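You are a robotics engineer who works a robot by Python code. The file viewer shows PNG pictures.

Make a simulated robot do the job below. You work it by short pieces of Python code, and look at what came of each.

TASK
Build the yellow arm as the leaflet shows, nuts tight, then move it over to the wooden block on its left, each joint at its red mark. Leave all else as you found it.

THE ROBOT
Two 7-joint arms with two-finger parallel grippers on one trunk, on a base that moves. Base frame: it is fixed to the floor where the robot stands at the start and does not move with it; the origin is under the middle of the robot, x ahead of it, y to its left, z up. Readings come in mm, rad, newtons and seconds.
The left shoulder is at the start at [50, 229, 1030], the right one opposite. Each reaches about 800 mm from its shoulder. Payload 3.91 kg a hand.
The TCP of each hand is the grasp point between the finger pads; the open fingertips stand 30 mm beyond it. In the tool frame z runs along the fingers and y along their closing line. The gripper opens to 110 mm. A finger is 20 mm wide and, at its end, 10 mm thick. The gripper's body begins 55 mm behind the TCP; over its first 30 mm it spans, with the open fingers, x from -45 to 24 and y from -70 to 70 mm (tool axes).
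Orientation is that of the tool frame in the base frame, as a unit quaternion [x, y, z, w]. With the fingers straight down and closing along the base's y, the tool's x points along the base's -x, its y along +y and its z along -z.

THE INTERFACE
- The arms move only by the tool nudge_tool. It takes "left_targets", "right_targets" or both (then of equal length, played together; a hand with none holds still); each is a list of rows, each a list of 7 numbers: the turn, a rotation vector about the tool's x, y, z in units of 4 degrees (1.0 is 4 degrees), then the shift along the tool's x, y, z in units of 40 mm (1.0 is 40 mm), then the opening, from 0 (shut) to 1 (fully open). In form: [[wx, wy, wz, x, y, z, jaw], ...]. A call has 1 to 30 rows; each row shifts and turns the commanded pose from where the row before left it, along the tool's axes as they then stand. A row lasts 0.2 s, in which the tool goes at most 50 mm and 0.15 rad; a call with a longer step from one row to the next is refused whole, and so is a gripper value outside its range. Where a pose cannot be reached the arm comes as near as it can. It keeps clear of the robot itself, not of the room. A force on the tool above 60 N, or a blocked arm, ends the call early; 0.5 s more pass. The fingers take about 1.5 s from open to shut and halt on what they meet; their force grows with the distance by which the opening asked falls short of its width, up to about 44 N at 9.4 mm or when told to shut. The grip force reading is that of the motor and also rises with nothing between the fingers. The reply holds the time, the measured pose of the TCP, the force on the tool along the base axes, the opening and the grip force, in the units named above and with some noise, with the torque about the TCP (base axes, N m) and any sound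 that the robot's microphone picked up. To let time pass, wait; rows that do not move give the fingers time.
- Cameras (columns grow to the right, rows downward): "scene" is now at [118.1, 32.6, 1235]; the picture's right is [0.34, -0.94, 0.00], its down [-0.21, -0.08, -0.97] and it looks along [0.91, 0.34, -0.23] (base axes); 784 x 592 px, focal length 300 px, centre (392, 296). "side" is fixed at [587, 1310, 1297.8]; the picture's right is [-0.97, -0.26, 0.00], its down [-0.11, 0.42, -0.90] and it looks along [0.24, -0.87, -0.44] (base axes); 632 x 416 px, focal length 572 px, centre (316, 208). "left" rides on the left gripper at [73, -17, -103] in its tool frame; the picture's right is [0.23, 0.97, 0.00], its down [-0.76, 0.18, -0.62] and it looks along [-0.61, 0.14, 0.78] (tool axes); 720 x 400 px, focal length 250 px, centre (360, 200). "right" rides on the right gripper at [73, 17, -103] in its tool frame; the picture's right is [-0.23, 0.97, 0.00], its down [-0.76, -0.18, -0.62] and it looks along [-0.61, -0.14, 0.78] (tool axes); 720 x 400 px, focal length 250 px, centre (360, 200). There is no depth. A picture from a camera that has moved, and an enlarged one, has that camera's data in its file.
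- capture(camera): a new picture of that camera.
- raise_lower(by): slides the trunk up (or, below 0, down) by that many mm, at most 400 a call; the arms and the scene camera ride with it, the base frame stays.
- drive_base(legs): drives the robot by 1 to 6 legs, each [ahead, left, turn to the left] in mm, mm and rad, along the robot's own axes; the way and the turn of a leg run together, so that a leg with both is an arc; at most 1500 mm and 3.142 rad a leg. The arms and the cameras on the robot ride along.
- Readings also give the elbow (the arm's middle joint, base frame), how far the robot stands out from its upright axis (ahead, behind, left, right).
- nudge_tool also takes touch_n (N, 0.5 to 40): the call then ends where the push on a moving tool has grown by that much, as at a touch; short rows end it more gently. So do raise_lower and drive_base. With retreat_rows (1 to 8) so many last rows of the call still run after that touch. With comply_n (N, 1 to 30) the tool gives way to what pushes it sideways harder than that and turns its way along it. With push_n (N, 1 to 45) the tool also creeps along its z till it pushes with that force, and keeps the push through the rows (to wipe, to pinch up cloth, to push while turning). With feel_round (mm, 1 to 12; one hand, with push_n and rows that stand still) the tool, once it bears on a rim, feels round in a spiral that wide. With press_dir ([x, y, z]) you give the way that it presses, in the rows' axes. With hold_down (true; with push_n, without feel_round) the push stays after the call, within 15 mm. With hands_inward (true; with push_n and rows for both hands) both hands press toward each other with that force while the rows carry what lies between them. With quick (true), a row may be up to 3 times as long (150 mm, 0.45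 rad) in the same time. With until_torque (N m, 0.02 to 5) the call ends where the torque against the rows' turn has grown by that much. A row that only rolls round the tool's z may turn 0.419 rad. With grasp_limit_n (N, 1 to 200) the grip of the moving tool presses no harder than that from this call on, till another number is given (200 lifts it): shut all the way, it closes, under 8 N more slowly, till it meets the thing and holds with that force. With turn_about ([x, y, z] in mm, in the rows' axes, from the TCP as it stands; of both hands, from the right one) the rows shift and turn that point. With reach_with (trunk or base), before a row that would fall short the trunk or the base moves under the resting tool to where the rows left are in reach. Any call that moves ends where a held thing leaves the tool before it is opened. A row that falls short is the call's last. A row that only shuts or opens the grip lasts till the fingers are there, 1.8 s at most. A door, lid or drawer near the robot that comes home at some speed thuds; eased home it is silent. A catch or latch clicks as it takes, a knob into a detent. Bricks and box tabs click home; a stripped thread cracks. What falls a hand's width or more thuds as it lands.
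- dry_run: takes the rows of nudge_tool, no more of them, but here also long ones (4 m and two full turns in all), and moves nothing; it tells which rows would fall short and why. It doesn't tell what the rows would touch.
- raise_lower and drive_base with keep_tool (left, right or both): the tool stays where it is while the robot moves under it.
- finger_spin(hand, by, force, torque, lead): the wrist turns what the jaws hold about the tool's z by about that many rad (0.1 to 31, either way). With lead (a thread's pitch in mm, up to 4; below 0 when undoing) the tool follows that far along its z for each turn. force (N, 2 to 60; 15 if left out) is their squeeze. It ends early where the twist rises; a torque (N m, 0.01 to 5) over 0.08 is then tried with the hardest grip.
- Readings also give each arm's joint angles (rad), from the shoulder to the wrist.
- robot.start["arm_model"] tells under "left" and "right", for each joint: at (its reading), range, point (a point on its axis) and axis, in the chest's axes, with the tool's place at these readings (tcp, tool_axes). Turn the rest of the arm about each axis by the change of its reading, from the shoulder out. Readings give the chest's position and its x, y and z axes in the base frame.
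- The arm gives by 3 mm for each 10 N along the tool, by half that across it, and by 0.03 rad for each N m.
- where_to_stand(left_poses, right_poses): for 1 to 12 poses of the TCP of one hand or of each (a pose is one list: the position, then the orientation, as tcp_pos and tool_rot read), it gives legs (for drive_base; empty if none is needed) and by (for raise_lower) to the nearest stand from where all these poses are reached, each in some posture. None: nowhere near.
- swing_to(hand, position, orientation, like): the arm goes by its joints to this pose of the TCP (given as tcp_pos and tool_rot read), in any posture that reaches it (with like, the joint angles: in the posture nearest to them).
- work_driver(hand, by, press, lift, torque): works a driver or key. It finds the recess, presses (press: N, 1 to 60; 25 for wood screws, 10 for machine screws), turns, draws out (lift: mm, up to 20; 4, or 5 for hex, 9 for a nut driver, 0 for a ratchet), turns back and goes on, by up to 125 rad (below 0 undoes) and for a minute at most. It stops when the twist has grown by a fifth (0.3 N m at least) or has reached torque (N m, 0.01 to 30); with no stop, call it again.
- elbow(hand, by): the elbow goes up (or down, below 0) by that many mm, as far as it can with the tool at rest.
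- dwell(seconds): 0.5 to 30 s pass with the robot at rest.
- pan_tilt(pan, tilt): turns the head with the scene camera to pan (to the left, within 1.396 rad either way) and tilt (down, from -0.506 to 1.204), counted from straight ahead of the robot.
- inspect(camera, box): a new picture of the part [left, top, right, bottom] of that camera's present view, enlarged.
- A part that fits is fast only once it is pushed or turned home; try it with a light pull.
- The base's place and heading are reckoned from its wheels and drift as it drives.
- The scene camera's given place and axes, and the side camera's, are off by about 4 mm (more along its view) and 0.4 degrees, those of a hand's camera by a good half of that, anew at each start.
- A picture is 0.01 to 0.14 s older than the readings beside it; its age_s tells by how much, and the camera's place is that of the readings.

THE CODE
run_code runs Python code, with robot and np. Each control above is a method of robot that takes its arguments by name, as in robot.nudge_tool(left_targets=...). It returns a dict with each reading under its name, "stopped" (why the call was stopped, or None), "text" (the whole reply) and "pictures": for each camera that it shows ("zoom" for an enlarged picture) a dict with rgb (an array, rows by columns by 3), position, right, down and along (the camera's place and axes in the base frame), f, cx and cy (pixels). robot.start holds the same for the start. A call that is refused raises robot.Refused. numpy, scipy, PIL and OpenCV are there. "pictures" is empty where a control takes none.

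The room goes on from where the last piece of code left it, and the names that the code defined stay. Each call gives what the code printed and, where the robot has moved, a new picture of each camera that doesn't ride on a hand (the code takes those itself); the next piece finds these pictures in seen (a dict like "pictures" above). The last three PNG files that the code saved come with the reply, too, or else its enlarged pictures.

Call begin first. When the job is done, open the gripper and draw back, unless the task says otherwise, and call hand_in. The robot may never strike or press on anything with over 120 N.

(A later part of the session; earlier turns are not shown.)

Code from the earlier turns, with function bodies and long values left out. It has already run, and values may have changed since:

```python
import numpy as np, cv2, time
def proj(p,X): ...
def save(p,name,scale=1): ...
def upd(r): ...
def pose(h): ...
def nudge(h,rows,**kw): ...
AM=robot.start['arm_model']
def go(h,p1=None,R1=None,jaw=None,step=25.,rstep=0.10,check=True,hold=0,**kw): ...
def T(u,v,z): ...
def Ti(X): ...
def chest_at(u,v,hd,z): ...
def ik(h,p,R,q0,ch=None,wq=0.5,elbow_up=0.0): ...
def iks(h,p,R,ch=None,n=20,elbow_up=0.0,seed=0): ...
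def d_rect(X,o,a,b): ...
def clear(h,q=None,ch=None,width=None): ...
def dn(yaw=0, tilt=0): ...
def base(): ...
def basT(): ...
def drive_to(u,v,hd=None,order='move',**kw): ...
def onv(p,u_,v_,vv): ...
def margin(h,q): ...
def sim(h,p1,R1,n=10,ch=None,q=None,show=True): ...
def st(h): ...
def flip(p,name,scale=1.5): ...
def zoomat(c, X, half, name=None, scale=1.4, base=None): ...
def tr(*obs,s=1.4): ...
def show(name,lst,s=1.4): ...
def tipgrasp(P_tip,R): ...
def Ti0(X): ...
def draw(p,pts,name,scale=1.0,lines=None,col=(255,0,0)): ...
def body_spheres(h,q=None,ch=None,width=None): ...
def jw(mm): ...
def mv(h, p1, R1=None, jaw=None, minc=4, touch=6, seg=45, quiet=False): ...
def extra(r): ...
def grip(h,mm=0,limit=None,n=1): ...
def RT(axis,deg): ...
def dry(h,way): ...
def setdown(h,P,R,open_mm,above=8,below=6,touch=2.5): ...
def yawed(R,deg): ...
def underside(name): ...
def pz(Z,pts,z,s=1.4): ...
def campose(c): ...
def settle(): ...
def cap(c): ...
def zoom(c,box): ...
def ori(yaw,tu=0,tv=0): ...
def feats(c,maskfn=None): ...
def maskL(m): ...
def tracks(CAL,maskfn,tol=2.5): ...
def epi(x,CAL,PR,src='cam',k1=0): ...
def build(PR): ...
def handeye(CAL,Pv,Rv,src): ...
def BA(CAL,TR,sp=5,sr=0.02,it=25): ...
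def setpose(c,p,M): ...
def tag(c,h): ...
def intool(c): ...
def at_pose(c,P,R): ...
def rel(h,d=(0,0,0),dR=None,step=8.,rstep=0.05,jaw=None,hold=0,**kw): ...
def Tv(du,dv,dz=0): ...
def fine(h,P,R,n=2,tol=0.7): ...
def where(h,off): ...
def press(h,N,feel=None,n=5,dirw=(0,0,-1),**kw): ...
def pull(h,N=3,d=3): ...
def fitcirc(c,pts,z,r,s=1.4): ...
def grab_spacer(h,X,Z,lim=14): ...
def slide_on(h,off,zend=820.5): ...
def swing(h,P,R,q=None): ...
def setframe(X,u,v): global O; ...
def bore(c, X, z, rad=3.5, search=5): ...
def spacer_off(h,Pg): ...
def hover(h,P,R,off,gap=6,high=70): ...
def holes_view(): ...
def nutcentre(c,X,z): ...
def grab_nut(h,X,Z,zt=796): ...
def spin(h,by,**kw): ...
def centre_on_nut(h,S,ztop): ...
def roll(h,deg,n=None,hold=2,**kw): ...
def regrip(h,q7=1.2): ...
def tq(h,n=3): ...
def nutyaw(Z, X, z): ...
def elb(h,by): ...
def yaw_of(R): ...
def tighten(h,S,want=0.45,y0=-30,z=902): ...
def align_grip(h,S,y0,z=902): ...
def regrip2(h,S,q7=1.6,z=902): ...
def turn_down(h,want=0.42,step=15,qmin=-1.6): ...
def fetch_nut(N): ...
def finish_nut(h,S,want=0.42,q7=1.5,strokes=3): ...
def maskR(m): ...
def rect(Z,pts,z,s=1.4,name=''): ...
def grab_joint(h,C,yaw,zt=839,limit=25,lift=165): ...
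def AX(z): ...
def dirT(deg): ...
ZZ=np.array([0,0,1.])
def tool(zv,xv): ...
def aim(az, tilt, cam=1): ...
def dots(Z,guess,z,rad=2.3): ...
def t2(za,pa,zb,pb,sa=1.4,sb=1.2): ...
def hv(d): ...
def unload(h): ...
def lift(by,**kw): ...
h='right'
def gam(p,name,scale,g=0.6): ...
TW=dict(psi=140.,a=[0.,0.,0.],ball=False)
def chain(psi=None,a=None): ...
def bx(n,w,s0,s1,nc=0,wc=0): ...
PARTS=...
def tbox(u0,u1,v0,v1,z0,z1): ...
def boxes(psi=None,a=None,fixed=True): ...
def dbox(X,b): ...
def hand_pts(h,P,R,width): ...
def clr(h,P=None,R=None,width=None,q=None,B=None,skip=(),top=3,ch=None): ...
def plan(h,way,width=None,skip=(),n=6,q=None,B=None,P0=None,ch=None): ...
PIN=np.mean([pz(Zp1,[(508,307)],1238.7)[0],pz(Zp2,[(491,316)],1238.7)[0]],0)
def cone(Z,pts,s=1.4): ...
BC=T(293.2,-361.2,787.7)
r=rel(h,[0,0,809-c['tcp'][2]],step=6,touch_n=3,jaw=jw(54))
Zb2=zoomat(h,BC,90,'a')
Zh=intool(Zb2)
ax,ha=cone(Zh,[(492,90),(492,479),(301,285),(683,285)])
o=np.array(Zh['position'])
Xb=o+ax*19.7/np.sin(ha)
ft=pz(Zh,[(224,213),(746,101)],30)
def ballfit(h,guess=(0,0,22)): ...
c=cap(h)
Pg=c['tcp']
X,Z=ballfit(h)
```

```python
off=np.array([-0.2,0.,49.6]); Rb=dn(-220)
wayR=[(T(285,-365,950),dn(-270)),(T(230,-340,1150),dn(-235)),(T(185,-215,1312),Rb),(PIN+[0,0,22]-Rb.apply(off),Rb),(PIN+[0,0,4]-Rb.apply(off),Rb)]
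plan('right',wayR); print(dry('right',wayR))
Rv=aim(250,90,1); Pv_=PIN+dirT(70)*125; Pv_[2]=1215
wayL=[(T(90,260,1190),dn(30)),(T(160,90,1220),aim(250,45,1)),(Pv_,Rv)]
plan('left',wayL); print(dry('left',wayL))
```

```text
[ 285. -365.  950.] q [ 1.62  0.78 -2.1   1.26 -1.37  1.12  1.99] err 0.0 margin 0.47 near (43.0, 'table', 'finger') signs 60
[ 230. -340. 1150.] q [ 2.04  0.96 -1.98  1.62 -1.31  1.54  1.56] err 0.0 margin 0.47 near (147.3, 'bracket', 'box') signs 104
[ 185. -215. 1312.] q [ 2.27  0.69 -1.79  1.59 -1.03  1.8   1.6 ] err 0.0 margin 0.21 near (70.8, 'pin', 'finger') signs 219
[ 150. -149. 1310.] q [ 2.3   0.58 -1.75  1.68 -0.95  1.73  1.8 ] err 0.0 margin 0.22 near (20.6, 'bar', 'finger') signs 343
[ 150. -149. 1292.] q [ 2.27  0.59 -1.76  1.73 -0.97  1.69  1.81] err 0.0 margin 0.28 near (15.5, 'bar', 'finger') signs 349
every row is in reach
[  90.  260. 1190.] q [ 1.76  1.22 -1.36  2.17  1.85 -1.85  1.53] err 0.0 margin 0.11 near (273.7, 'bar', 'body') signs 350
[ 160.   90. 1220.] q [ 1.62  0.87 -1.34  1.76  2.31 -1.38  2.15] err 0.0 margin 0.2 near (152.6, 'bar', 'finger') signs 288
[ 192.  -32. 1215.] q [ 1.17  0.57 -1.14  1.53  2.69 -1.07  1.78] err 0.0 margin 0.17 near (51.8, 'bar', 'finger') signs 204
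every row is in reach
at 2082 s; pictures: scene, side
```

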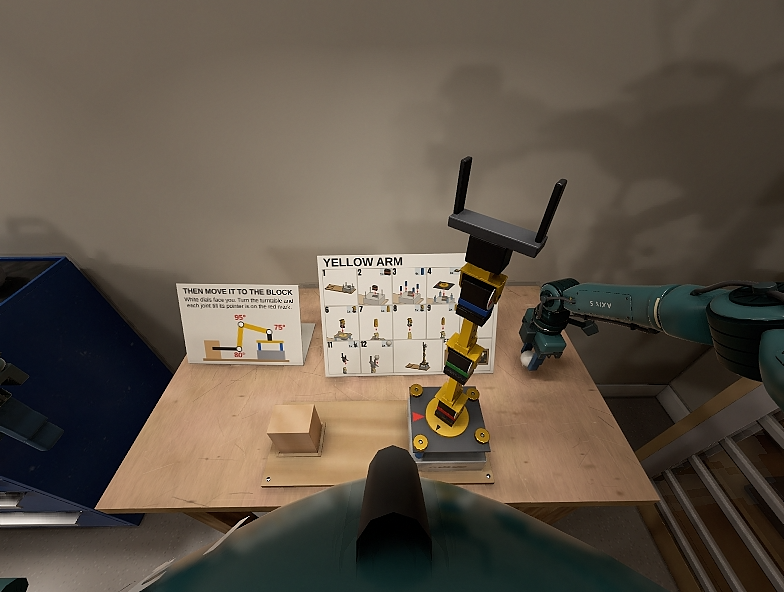

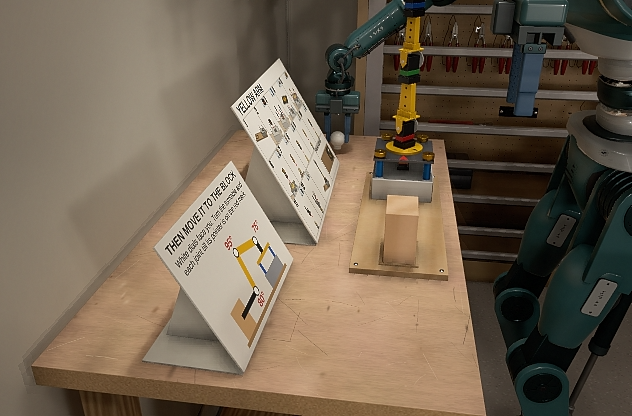

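```python
for P,R in wayL:
    r=go('left',P,R,step=25,rstep=0.08); assert not r['stopped']
for P,R in wayR[:3]:
    r=go('right',P,R,step=25,rstep=0.08); assert not r['stopped']
r=go('right',*wayR[3],step=10); assert not r['stopped']
r=go('right',PIN+[0,0,8]-Rb.apply(off),Rb,step=6,touch_n=3); assert not r['stopped']
fine(h,PIN+[0,0,4]-Rb.apply(off),Rb); where(h,off); settle()
Zl=zoomat('left',PIN+[0,0,8],60); gam(Zl,'a',1.4,0.75); Zw=zoom(h,[300,60,420,127]); gam(Zw,'b',1.4,0.75)
```

```text
at [ 149.51 -148.57 1242.51] F [ 0.3 -1.1 -0.2] T [-0.01  0.03  0.01] w 37.7
at 2100 s; pictures: scene, side, a.png, b.png
```

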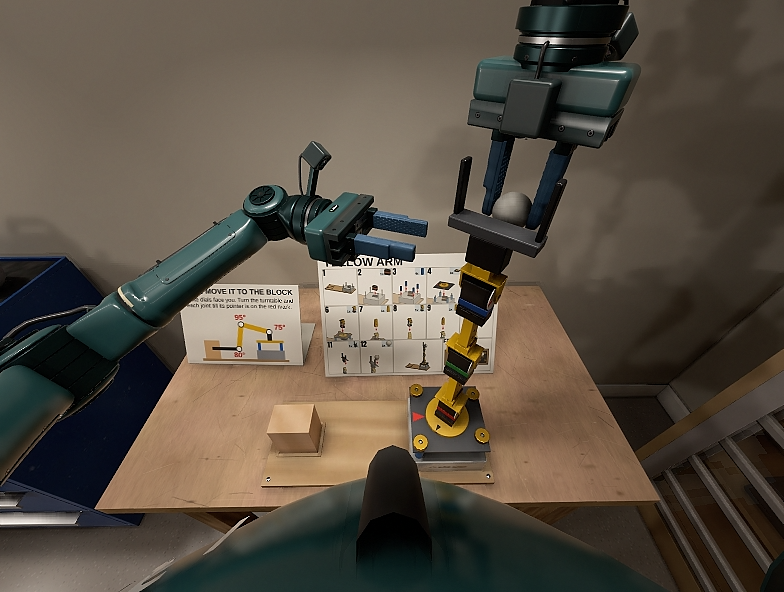

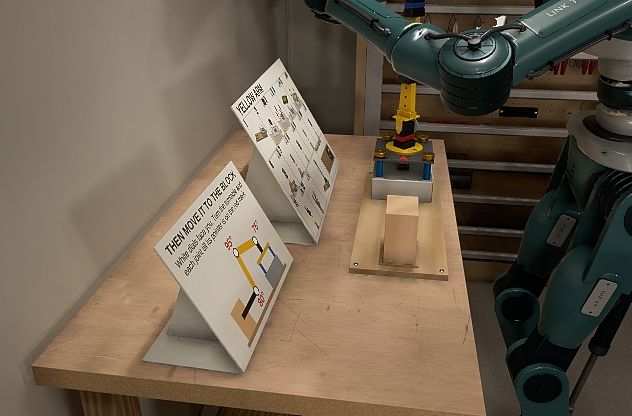

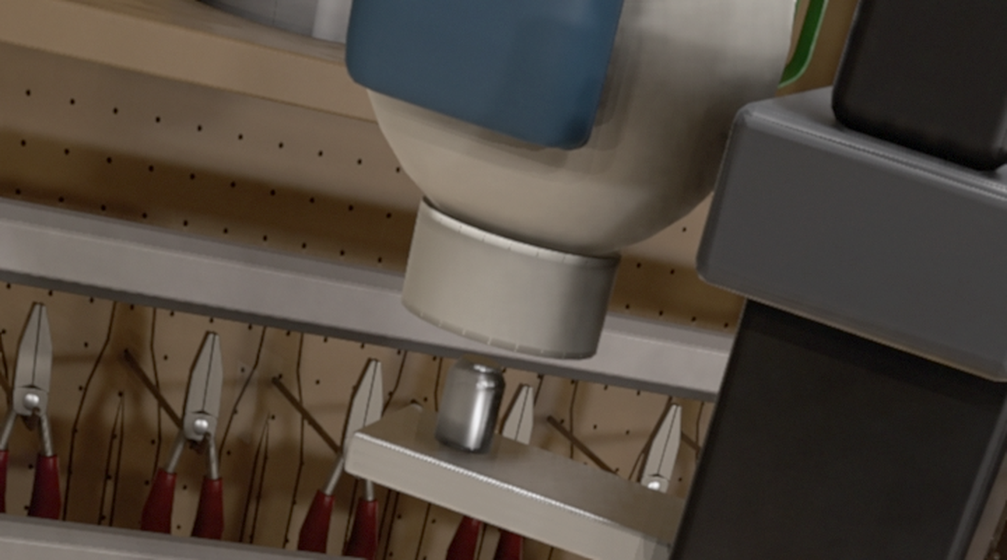

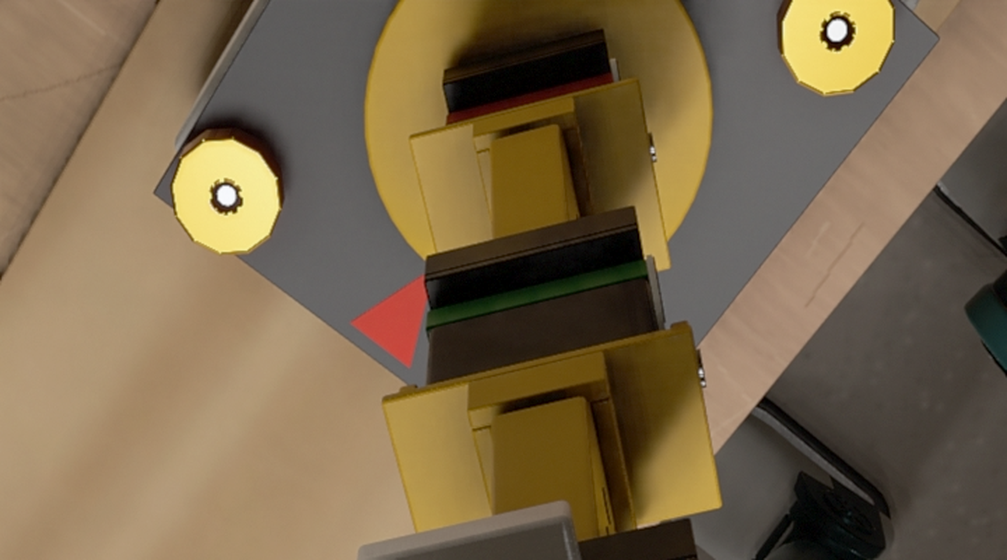

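```python
Zw=zoom(h,[300,100,420,167]); gam(Zw,'b',1.4,0.75); Zh=intool(Zw)
```

```text
at 2100 s; pictures: b.png
```

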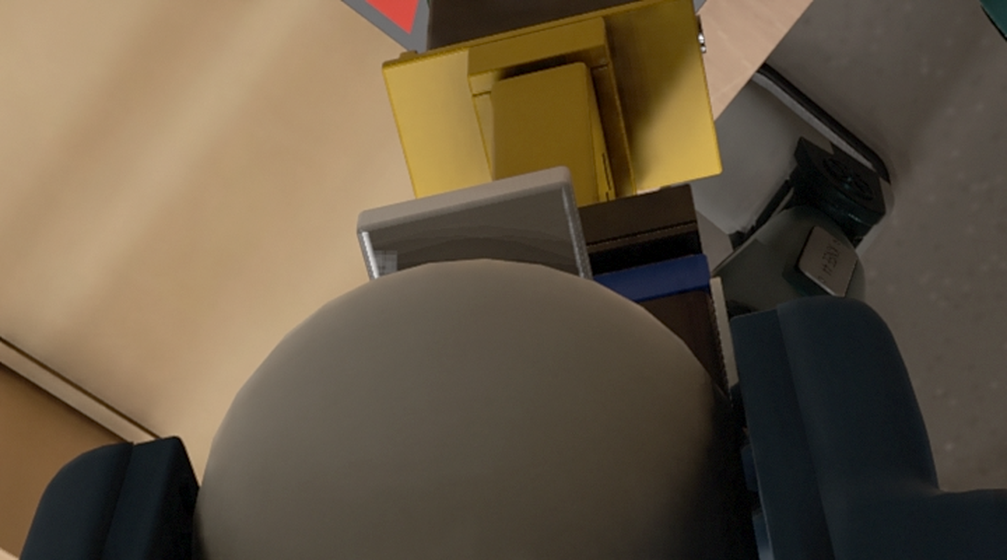

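```python
zt=Zw['tcp'][2]-1230.3; e=pz(Zh,[(358,232),(571,183)],zt); print(zt,e,np.linalg.norm(e[0]-e[1]))
pin_t=e.mean(0)-[8.3,0,0]; print('pin in tool',pin_t, 'world',hv(Zw['R'].apply(np.r_[(pin_t-off)[:2],0])))
```

```text
61.81257091973134 [[ 8.71 -8.66 61.81]
 [ 8.86  9.19 61.81]] 17.84761399341413
pin in tool [ 0.49  0.27 61.81] world [-0.69 -0.27 -0.  ]
at 2100 s; pictures: none, as the robot has not moved
```

```python
rel(h,dirT(140)*-0.9+dirT(50)*-0.25+ZZ*-1.5,hold=2); where(h,off)
Zl=zoomat('left',PIN+[0,0,8],60); gam(Zl,'a',1.4,0.75); Zw=zoom(h,[300,100,420,167]); gam(Zw,'b',1.4,0.75); Zh=intool(Zw)
```

```text
at [ 149.07 -149.44 1240.86] F [-0.6 -0.7 -0.8] T [-0.03  0.02 -0.01] w 37.7
at 2101 s; pictures: scene, side, a.png, b.png
```

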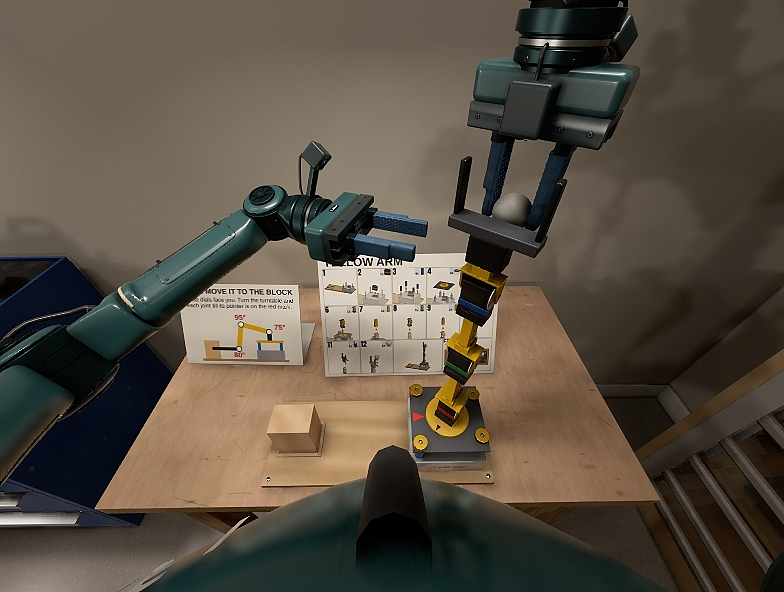

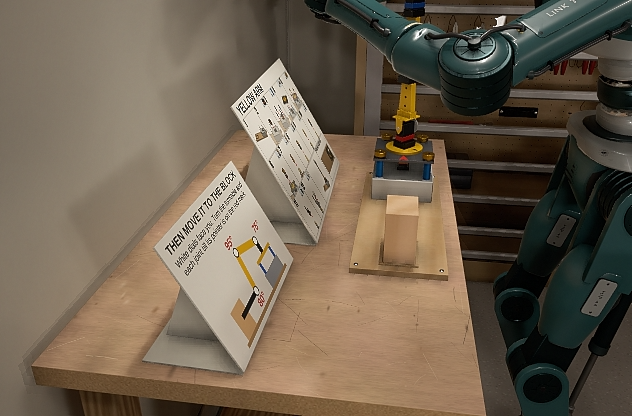

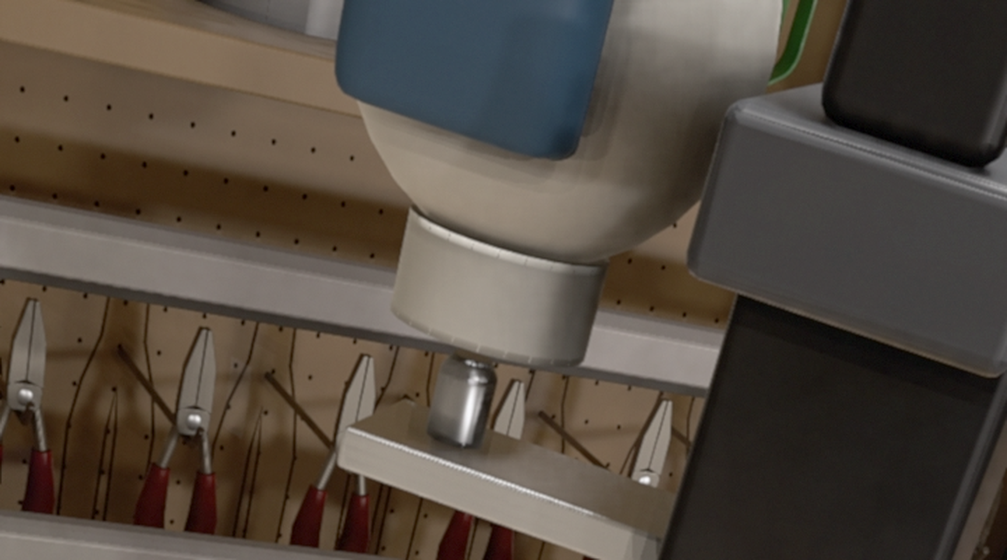

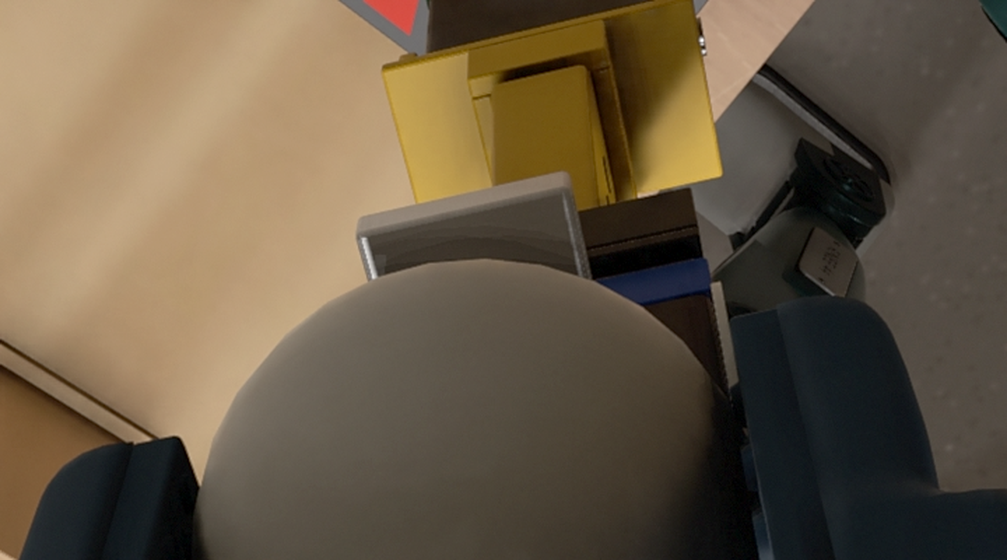

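```python
rel(h,dirT(140)*-1.0+dirT(50)*-0.25,hold=2); where(h,off)
Zl=zoomat('left',PIN+[0,0,8],60); gam(Zl,'a',1.4,0.75); Zw=zoom(h,[300,100,420,167]); gam(Zw,'b',1.4,0.75); Zh=intool(Zw)
```

```text
at [ 149.36 -150.1  1241.76] F [-0.3  0.2 -0.1] T [ 0.01 -0.02  0.  ] w 37.7
at 2101 s; pictures: scene, side, a.png, b.png
```

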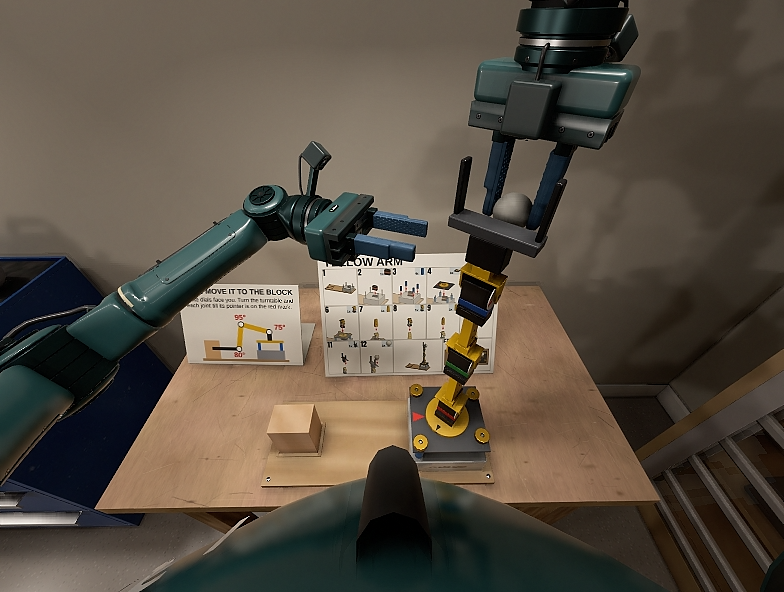

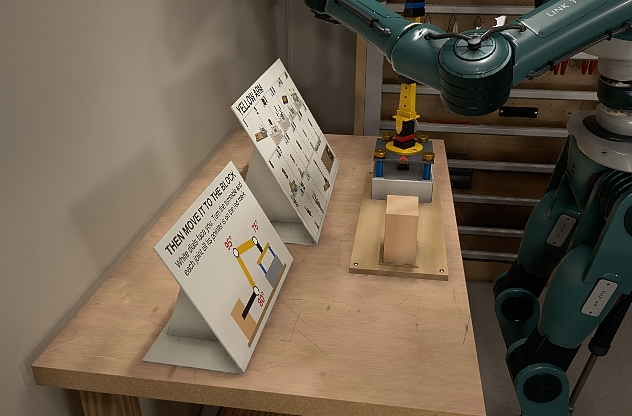

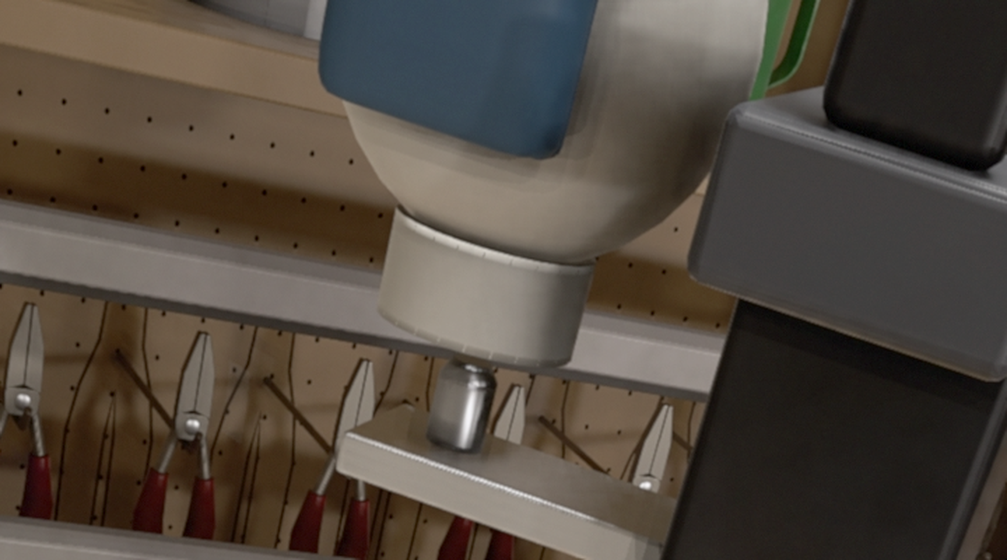

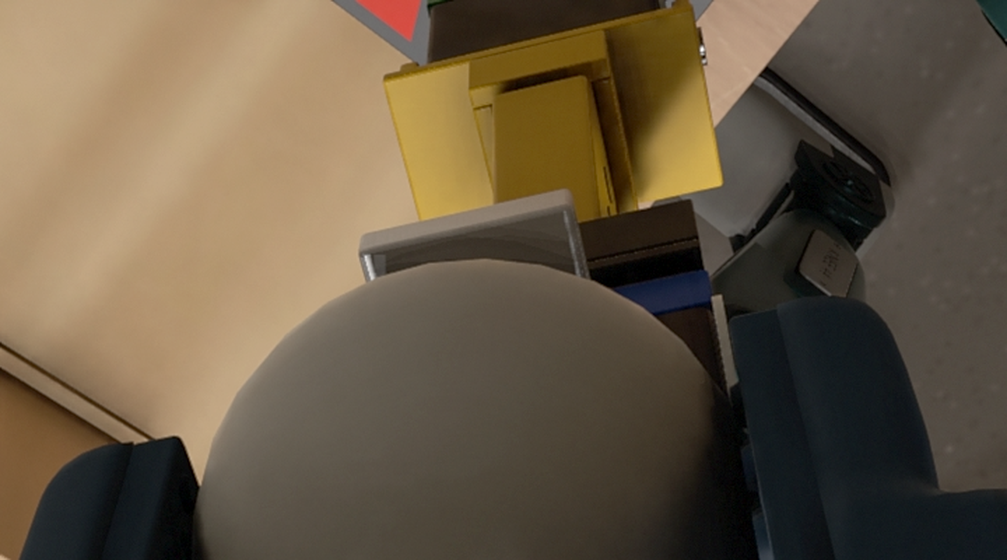

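```python
r=rel(h,[0,0,-15],step=1.0,touch_n=3); X=where(h,off)
Zl=zoomat('left',PIN+[0,0,8],60); gam(Zl,'a',1.4,0.75)
```

```text
>> heard: snap
  >> stopped in row 14 (right hand): the force on the tool changed by as much as was asked; the commanded pose now lies on the row's line, as far along as the tool got
at [ 149.42 -150.33 1231.21] F [ 0.7 -0.3  0.7] T [-0.13  0.07  0.04] w 37.7
at 2104 s; pictures: scene, side, a.png
```

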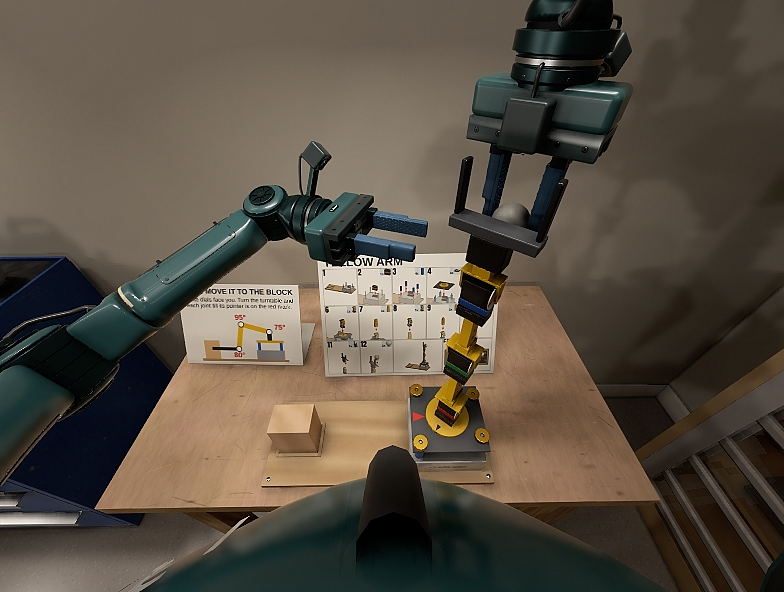

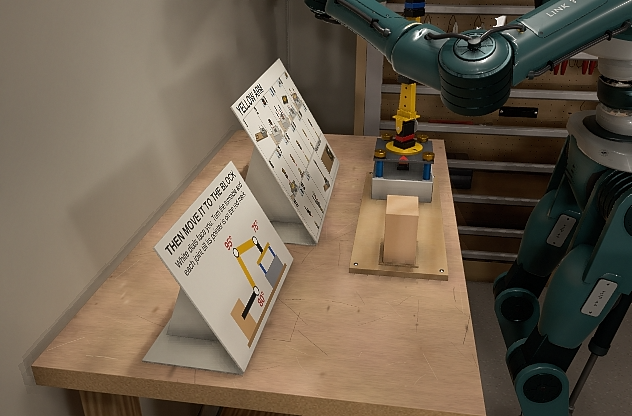

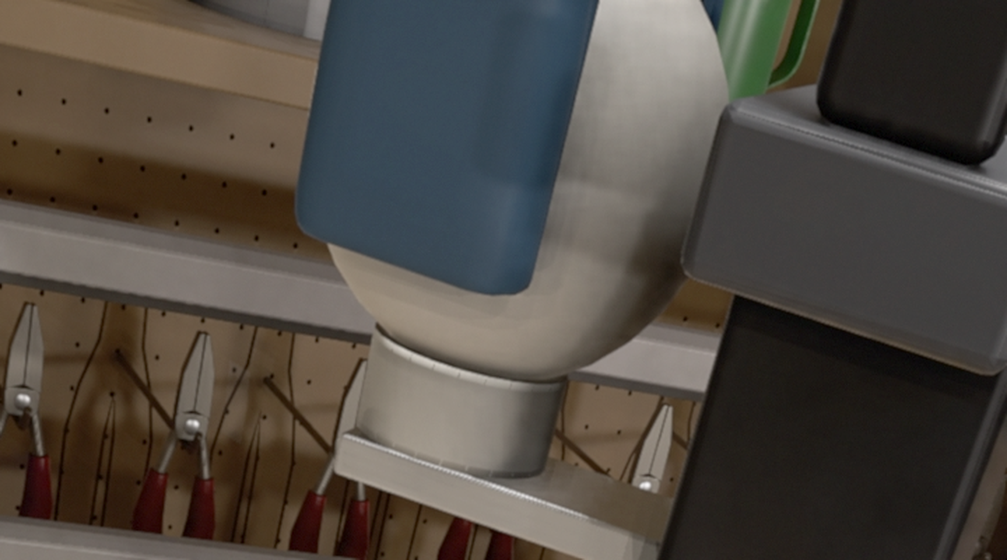

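```python
pull(h,2.5,3); where(h,off)
nudge(h,[[0,0,0,0,0,0,jw(60)]]*3); TW['ball']=True
PARTS[3]['bracket']=bx(17.3,9,38,41.5,nc=-29.6); PARTS[3]['pin']=bx(3,3,41.5,51,nc=-38.6)
r=rel(h,dirT(-40)*25+ZZ*25,step=6,touch_n=3); assert not r['stopped']
Zl=zoomat('left',PIN+[0,0,8],90); gam(Zl,'a',1.4,0.75)
way=[(T(195,-200,1305),dn(-220)),(T(180,-380,1200),dn(-180)),(T(130,-450,1130),dn(-100))]
plan(h,way)
for P,R in way:
    r=go(h,P,R,step=25); assert not r['stopped']
for P,R in [(T(170,90,1220),aim(250,45,1)),(T(90,260,1190),dn(30)),(T(-10,360,1130),dn(0))]:
    r=go('left',P,R,step=25); assert not r['stopped']
zc=zoomat('scene',AX(1080),190,'b',1.3)
```

```text
>> stopped in row 3 (right hand): the force on the tool changed by as much as was asked; the commanded pose now lies on the row's line, as far along as the tool got
pull: stopped 0.0
at [ 149.33 -150.46 1231.21] F [-0.5  0.3 -0.4] T [-0.05  0.04 -0.01] w 37.7
[ 195. -200. 1305.] q [ 2.26  0.63 -1.81  1.55 -1.03  1.77  1.6 ] err 0.0 margin 0.24 near (13.5, 'ball', 'finger') signs 323
[ 180. -380. 1200.] q [ 2.13  1.14 -1.88  1.74 -1.31  1.74  0.58] err 0.0 margin 0.24 near (48.9, 'ball', 'finger') signs 288
[ 130. -450. 1130.] q [ 2.06  1.44 -1.92  1.88 -1.47  1.68 -0.97] err 0.0 margin 0.28 near (143.3, 'ball', 'body') signs 301
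at 2122 s; pictures: scene, side, a.png, b.png
```

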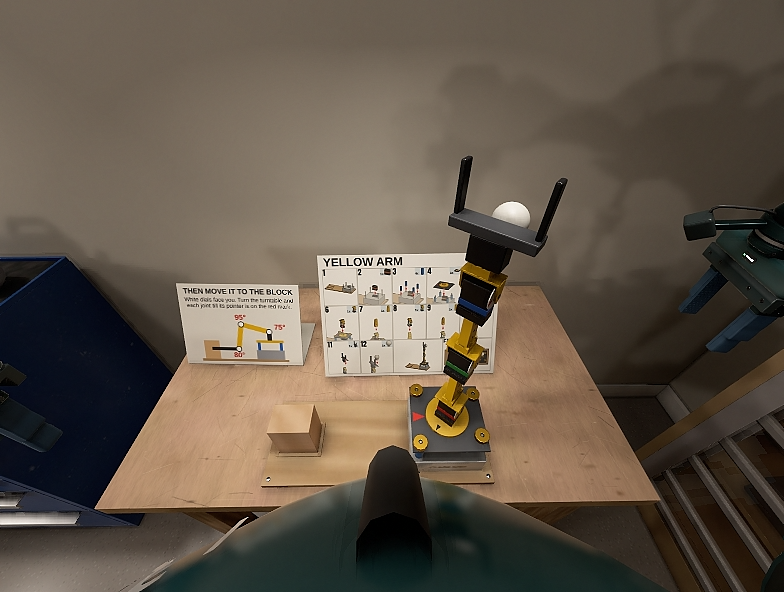

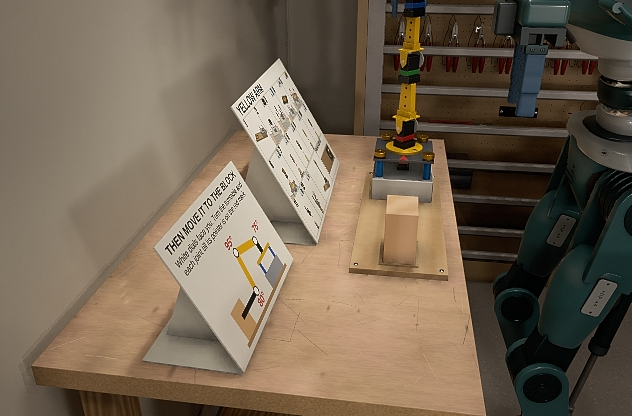

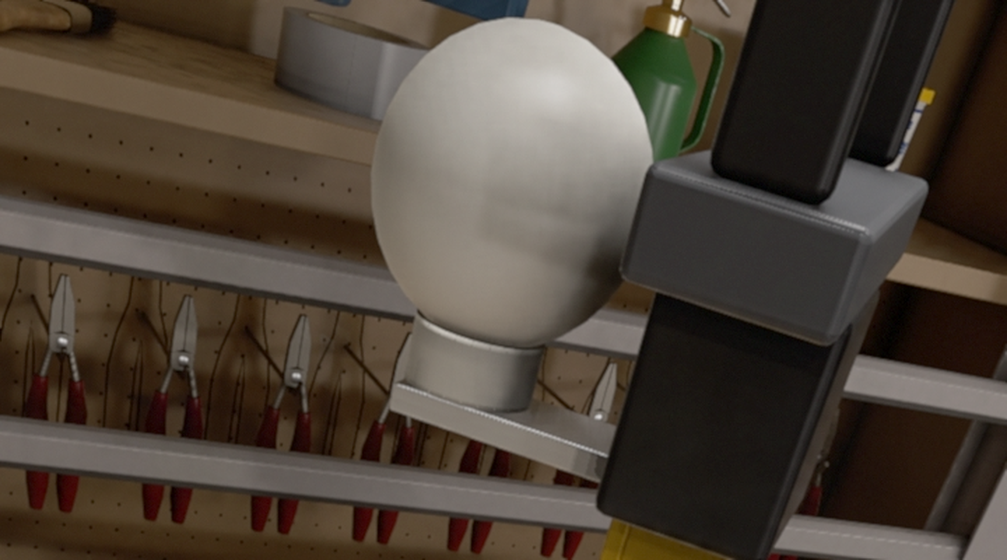

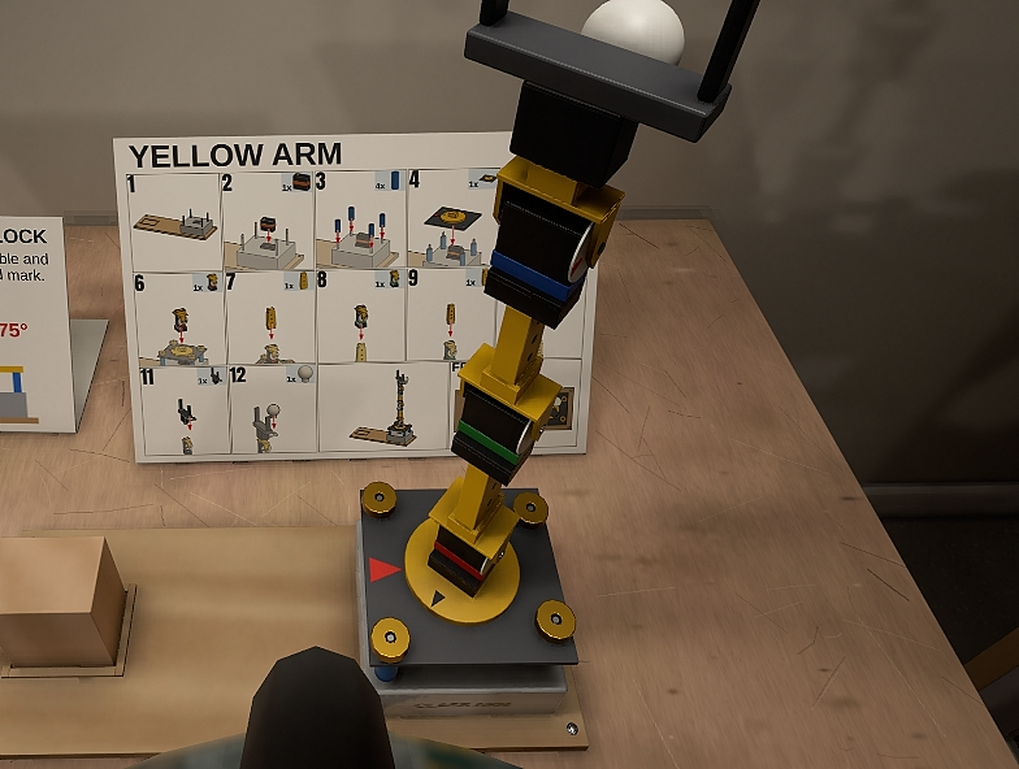

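```python
h='left'
way=[(T(100,260,1060),dn(0)),(T(150,180,985),dn(0))]
plan(h,way)
for P,R in way:
    r=go(h,P,R,step=25,jaw=jw(100)); assert not r['stopped']
settle(); Zk1=zoomat(h,T(120,167,850),150,'a')
r=go(h,T(120,150,985),dn(-90),step=25,hold=2); Zk2=zoomat(h,T(120,167,850),150,'b'); print(clr(h))
```

```text
[ 100.  260. 1060.] q [ 1.3   1.24 -1.32  2.22  1.5  -1.62  0.96] err 0.0 margin 0.09 near (166.0, 'block', 'finger') signs 289
[150. 180. 985.] q [ 1.2   0.89 -1.43  1.99  1.3  -1.53  1.09] err 0.0 margin 0.32 near (89.0, 'block', 'finger') signs 199
[(94.2, 'block', 'finger'), (184.2, 'table', 'finger'), (200.6, 'bar', 'wrist')]
at 2130 s; pictures: scene, side, a.png, b.png
```

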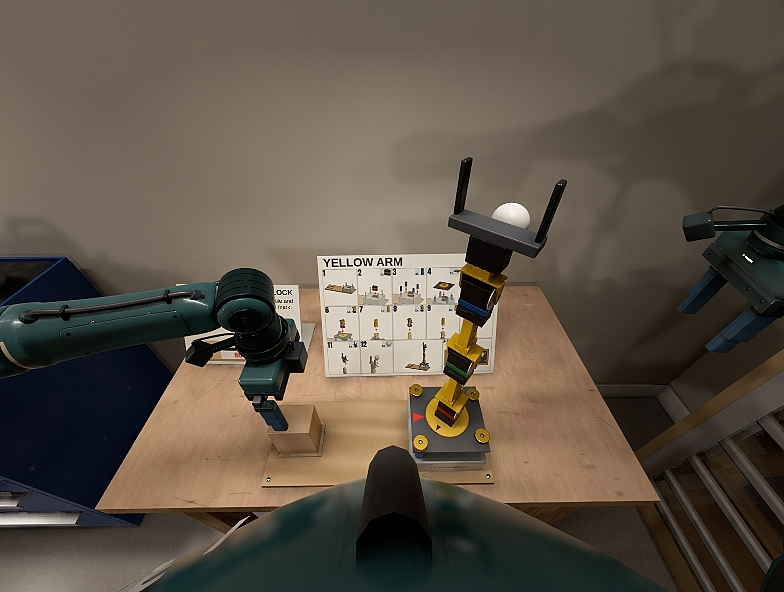

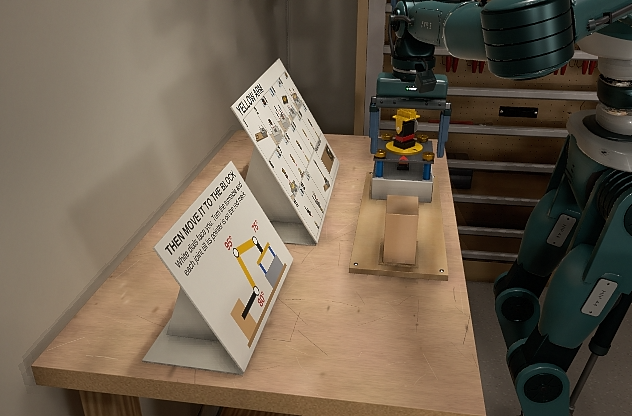

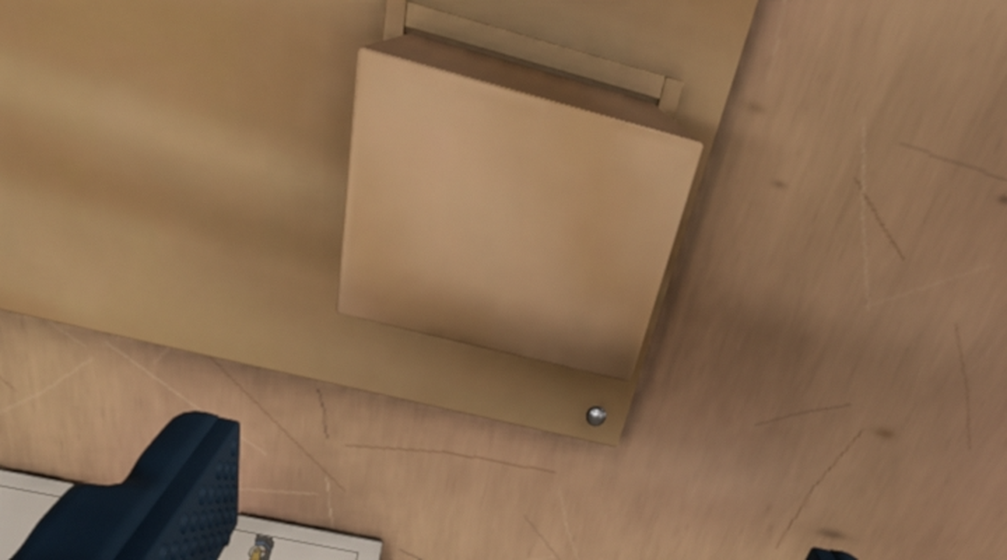

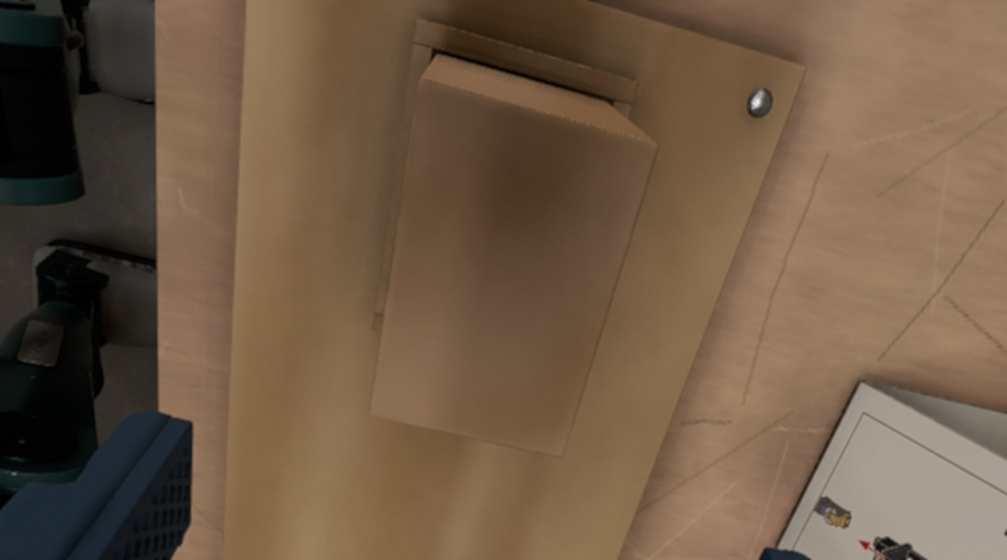

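```python
BK=show('block',[[(Zk1,360,49),(Zk2,370,414)],[(Zk1,702,143),(Zk2,421,77)],[(Zk1,630,382),(Zk2,656,144)],[(Zk1,338,311),(Zk2,563,456)]])
def surf(b,n=7):
    c,M,hs=b; g=np.linspace(-1,1,n); G=np.stack(np.meshgrid(g,g,g),-1).reshape(-1,3); G=G[np.abs(G).max(1)>0.999]; return c+(G*hs)@M.T
Y=Ti(BK); blk=tbox(Y[:,0].min(),Y[:,0].max(),Y[:,1].min(),Y[:,1].max(),760,Y[:,2].mean()); tb=tbox(-20,600,-520,520,700,778); bs=tbox(55,184,-195,-55,760,881)
def selfclr(a,psi=90):
    B=boxes(psi,a,False); out={}
    for nm,b in (('block',blk),('board',tb),('base',bs)):
        out[nm]=min((round(float(dbox(surf(B[k],9),b).min()),1),k) for k in B if k in list(PARTS[2])+list(PARTS[3])+['ball'])
    return out
for g in (95,100,105):
    w=[(selfclr([r_,g,-80]),r_) for r_ in range(40,79,1)]
    print(g,min((x['block'],r_) for x,r_ in w),min((x['board'],r_) for x,r_ in w),min((x['base'],r_) for x,r_ in w))
print(selfclr([75,95,-80])); print([Ti(P) for P,M in chain(90,[75,95,-80])])
```

```text
block [ 91.65 131.33 871.55] [0.39, 0.39]
block [ 91.55 206.33 869.17] [0.24, 0.24]
block [144.25 206.08 873.26] [0.58, 0.58]
block [144.74 131.42 871.65] [0.1, 0.1]
  centre [118.05 168.79 871.41] len [75.03 52.86 74.67 53.09] ang [  90.08   -0.28  -89.63 -179.9 ]
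95 ((-0.2, 'bar'), 62) ((16.3, 'bdial'), 78) ((60.8, 'bdial'), 78)
100 ((6.9, 'bar'), 58) ((11.1, 'fingA'), 78) ((50.8, 'bdial'), 78)
105 ((9.6, 'fingA'), 58) ((-0.9, 'fingA'), 78) ((39.0, 'bdial'), 78)
{'block': (9.6, 'fingA'), 'board': (23.6, 'bdial'), 'base': (63.8, 'link2')}
[array([ 119.45, -125.1 ,  874.6 ]), array([ 119.45, -125.1 ,  917.6 ]), array([119.45,   9.16, 953.58]), array([119.45,  32.05, 823.78])]
at 2130 s; pictures: none, as the robot has not moved
```

```python
def seg_pose(i,a,s,w,psi=90,cam=-1):
    P,M=chain(psi,a)[i]; return P+M@[0,w,s], tool(-M[:,1],cam*M[:,2])
ops={'T':[seg_pose(1,[0,0,0],66,24,p) for p in np.linspace(140,90,6)],
     'B':[seg_pose(3,[0,0,x],76,57) for x in np.linspace(0,-80,6)],
     'G':[seg_pose(2,[0,x,-80],62,24) for x in np.linspace(0,101,6)],
     'R':[seg_pose(1,[x,101,-80],66,24) for x in np.linspace(0,75,6)],
     'G2':[seg_pose(2,[75,x,-80],62,24) for x in (101,95)],
     'B2':[seg_pose(3,[75,95,x],76,57) for x in (-80,-78)]}
rg=np.array(AM['right']['range'])
def track(hh,L,ch,n=6):
    best=None
    for m,q in iks(hh,*L[0],ch,n=n)[:3]:
        mm=m; qs=[q]
        for P,R in L[1:]:
            q,e,er=ik(hh,P,R,q,ch,wq=0.5); mm=min(mm,np.minimum(q-rg[:,0],rg[:,1]-q).min()-e-er*10); qs.append(q)
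        if best is None or mm>best[0]: best=(mm,qs)
    return best
for hh in ('right','left'):
  for bu,bv in ((-514,-23),(-560,-60)):
    ch=chest_at(bu+50,bv,0,1150)
    for k,L in ops.items():
        b=track(hh,L,ch,n=4)
        print(hh,bu,bv,k,None if b is None else (round(b[0],2),np.round(b[1][0],1),np.round(b[1][-1],1)))
```

```text
right -514 -23 T (np.float64(-58.9), array([ 0.9,  0.9, -1.2,  1.7, -2.7, -0.2, -2.4]), array([ 0.2,  0.3, -0.2,  2. , -2.9,  0.6, -3. ]))
right -514 -23 B (np.float64(0.01), array([ 0.9, -0.2, -0.4,  2.1, -0.3, -1.5,  0.2]), array([ 0.6, -0.4, -0. ,  2.3, -0.2, -1.3,  1.1]))
right -514 -23 G (np.float64(0.27), array([ 0.5, -0.1, -0.4,  2.1, -0.4, -1. ,  0.3]), array([ 0.7,  0.2, -0.9,  1.9, -0.6, -1.2, -0.7]))
right -514 -23 R (np.float64(0.44), array([ 1.2,  0.6, -1.7,  1.9, -0.4, -1.4,  1.8]), array([ 1.4,  0.3, -2.1,  1.7, -0.3, -1.6,  0.8]))
right -514 -23 G2 (np.float64(0.49), array([ 0.8,  0.1, -1.4,  1.4,  2.3,  1.3,  1.7]), array([ 0.8,  0.1, -1.4,  1.4,  2.3,  1.3,  1.8]))
right -514 -23 B2 (np.float64(0.1), array([ 1. , -0.3, -2. ,  0.9, -0.4, -1.5,  0.5]), array([ 1. , -0.3, -2. ,  0.9, -0.4, -1.5,  0.5]))
right -560 -60 T (np.float64(-60.19), array([ 1. ,  0.7, -1.3,  1.5, -2.7, -0.2, -2.4]), array([ 0.4,  0.2, -0.3,  1.7, -2.9,  0.5, -3. ]))
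right -560 -60 B (np.float64(0.01), array([ 0.9, -0.3, -0.3,  1.9, -0.4, -1.3,  0.2]), array([ 0.7, -0.4, -0.1,  2.1, -0.3, -1.1,  1.3]))
right -560 -60 G (np.float64(0.23), array([ 1.7,  0.5, -1.8,  1.8, -0. , -1.4,  1.7]), array([ 1.9,  0. , -2.3,  1.7,  0.2, -1.4,  0.6]))
right -560 -60 R (np.float64(0.45), array([ 1.3,  0.4, -1.7,  1.7, -0.4, -1.3,  1.8]), array([ 1.4,  0.1, -2.1,  1.5, -0.2, -1.4,  0.8]))
right -560 -60 G2 (np.float64(0.32), array([ 0.9, -0.1, -1.4,  1.1,  2.4,  1.2,  1.8]), array([ 0.9, -0.1, -1.4,  1.1,  2.3,  1.2,  1.9]))
right -560 -60 B2 None
left -514 -23 T None
left -514 -23 B (np.float64(0.01), array([ 1.1, -0.4, -0.8,  1.6, -0.6, -1.5,  0.7]), array([ 1.3, -0.4, -1.2,  1.4, -0.3, -1.6, -0.2]))
left -514 -23 G (np.float64(0.01), array([ 1.5, -0. , -1.6,  1.6, -0. , -1.6,  1.6]), array([ 0.9,  0.1, -1.2,  1.7, -0.6, -1.4,  3. ]))
left -514 -23 R (np.float64(0.03), array([ 1.3, -0.1, -1.8,  1.4, -0.3, -1.6,  1.8]), array([ 1. ,  0.1, -1.6,  1.5, -0.6, -1.4,  3. ]))
left -514 -23 G2 (np.float64(0.55), array([ 0.4,  0.2, -0.9,  1.6, -1.1, -0.9, -1.8]), array([ 0.4,  0.2, -0.9,  1.6, -1.1, -0.9, -1.9]))
left -514 -23 B2 (np.float64(0.14), array([-0.1, -0.3, -0.1,  1.6, -2.4, -0. , -2.5]), array([-0.1, -0.3, -0.1,  1.6, -2.4, -0.1, -2.5]))
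left -560 -60 T None
left -560 -60 B (np.float64(0.1), array([ 2.1,  0.1, -1.8,  1.6,  0.5, -1.4,  1.7]), array([ 2.2, -0.3, -2.1,  1.4,  0.7, -1.3,  0.6]))
left -560 -60 G (np.float64(0.01), array([ 0.7, -0.4, -0.6,  1.5, -0.9, -1. ,  0.7]), array([ 0.4, -0.4, -0.4,  1.6, -0.9, -0.7,  2.3]))
left -560 -60 R (np.float64(0.01), array([ 1.3,  0. , -1.8,  1.4, -0.3, -1.4,  1.8]), array([ 1. ,  0.2, -1.5,  1.5, -0.6, -1.2,  3. ]))
left -560 -60 G2 (np.float64(0.5), array([ 0.8,  0.4, -1.3,  1.5,  2.3,  1.1,  1.6]), array([ 0.8,  0.4, -1.3,  1.5,  2.4,  1.1,  1.6]))
left -560 -60 B2 (np.float64(0.22), array([ 0. , -0.2, -0. ,  1.5, -2.5, -0. , -2.4]), array([ 0. , -0.2, -0. ,  1.5, -2.4, -0. , -2.4]))
at 2130 s; pictures: none, as the robot has not moved
```

```python
r=go('left',T(110,260,1130),dn(-20),jaw=jw(30)); st('left')
r=upd(robot.pan_tilt(pan=-1.39,tilt=0.8)); save(cap('scene'),'a')
r=upd(robot.pan_tilt(pan=1.39,tilt=0.8)); save(cap('scene'),'b')
r=upd(robot.pan_tilt(pan=0,tilt=0.6)); print(base(),r['stands out'], Ti([0,0,0]))
```

```text
left T [ 108.8   260.63 1128.9 ] x [-0.942, 0.337, 0.002] z [-0.001, 0.004, -1.0] F [ 0.6  0.2 -0.6] w 30.1 f 0.2 q [ 1.5   1.21 -1.3   2.17  1.66 -1.75  0.62] cz 1269.1
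(array([322.3, 173.7]), 0.118) [443.0, 295.0, 578.0, 594.0] [-594.71 -158.04    0.  ]
at 2139 s; pictures: scene, side, a.png, b.png
```

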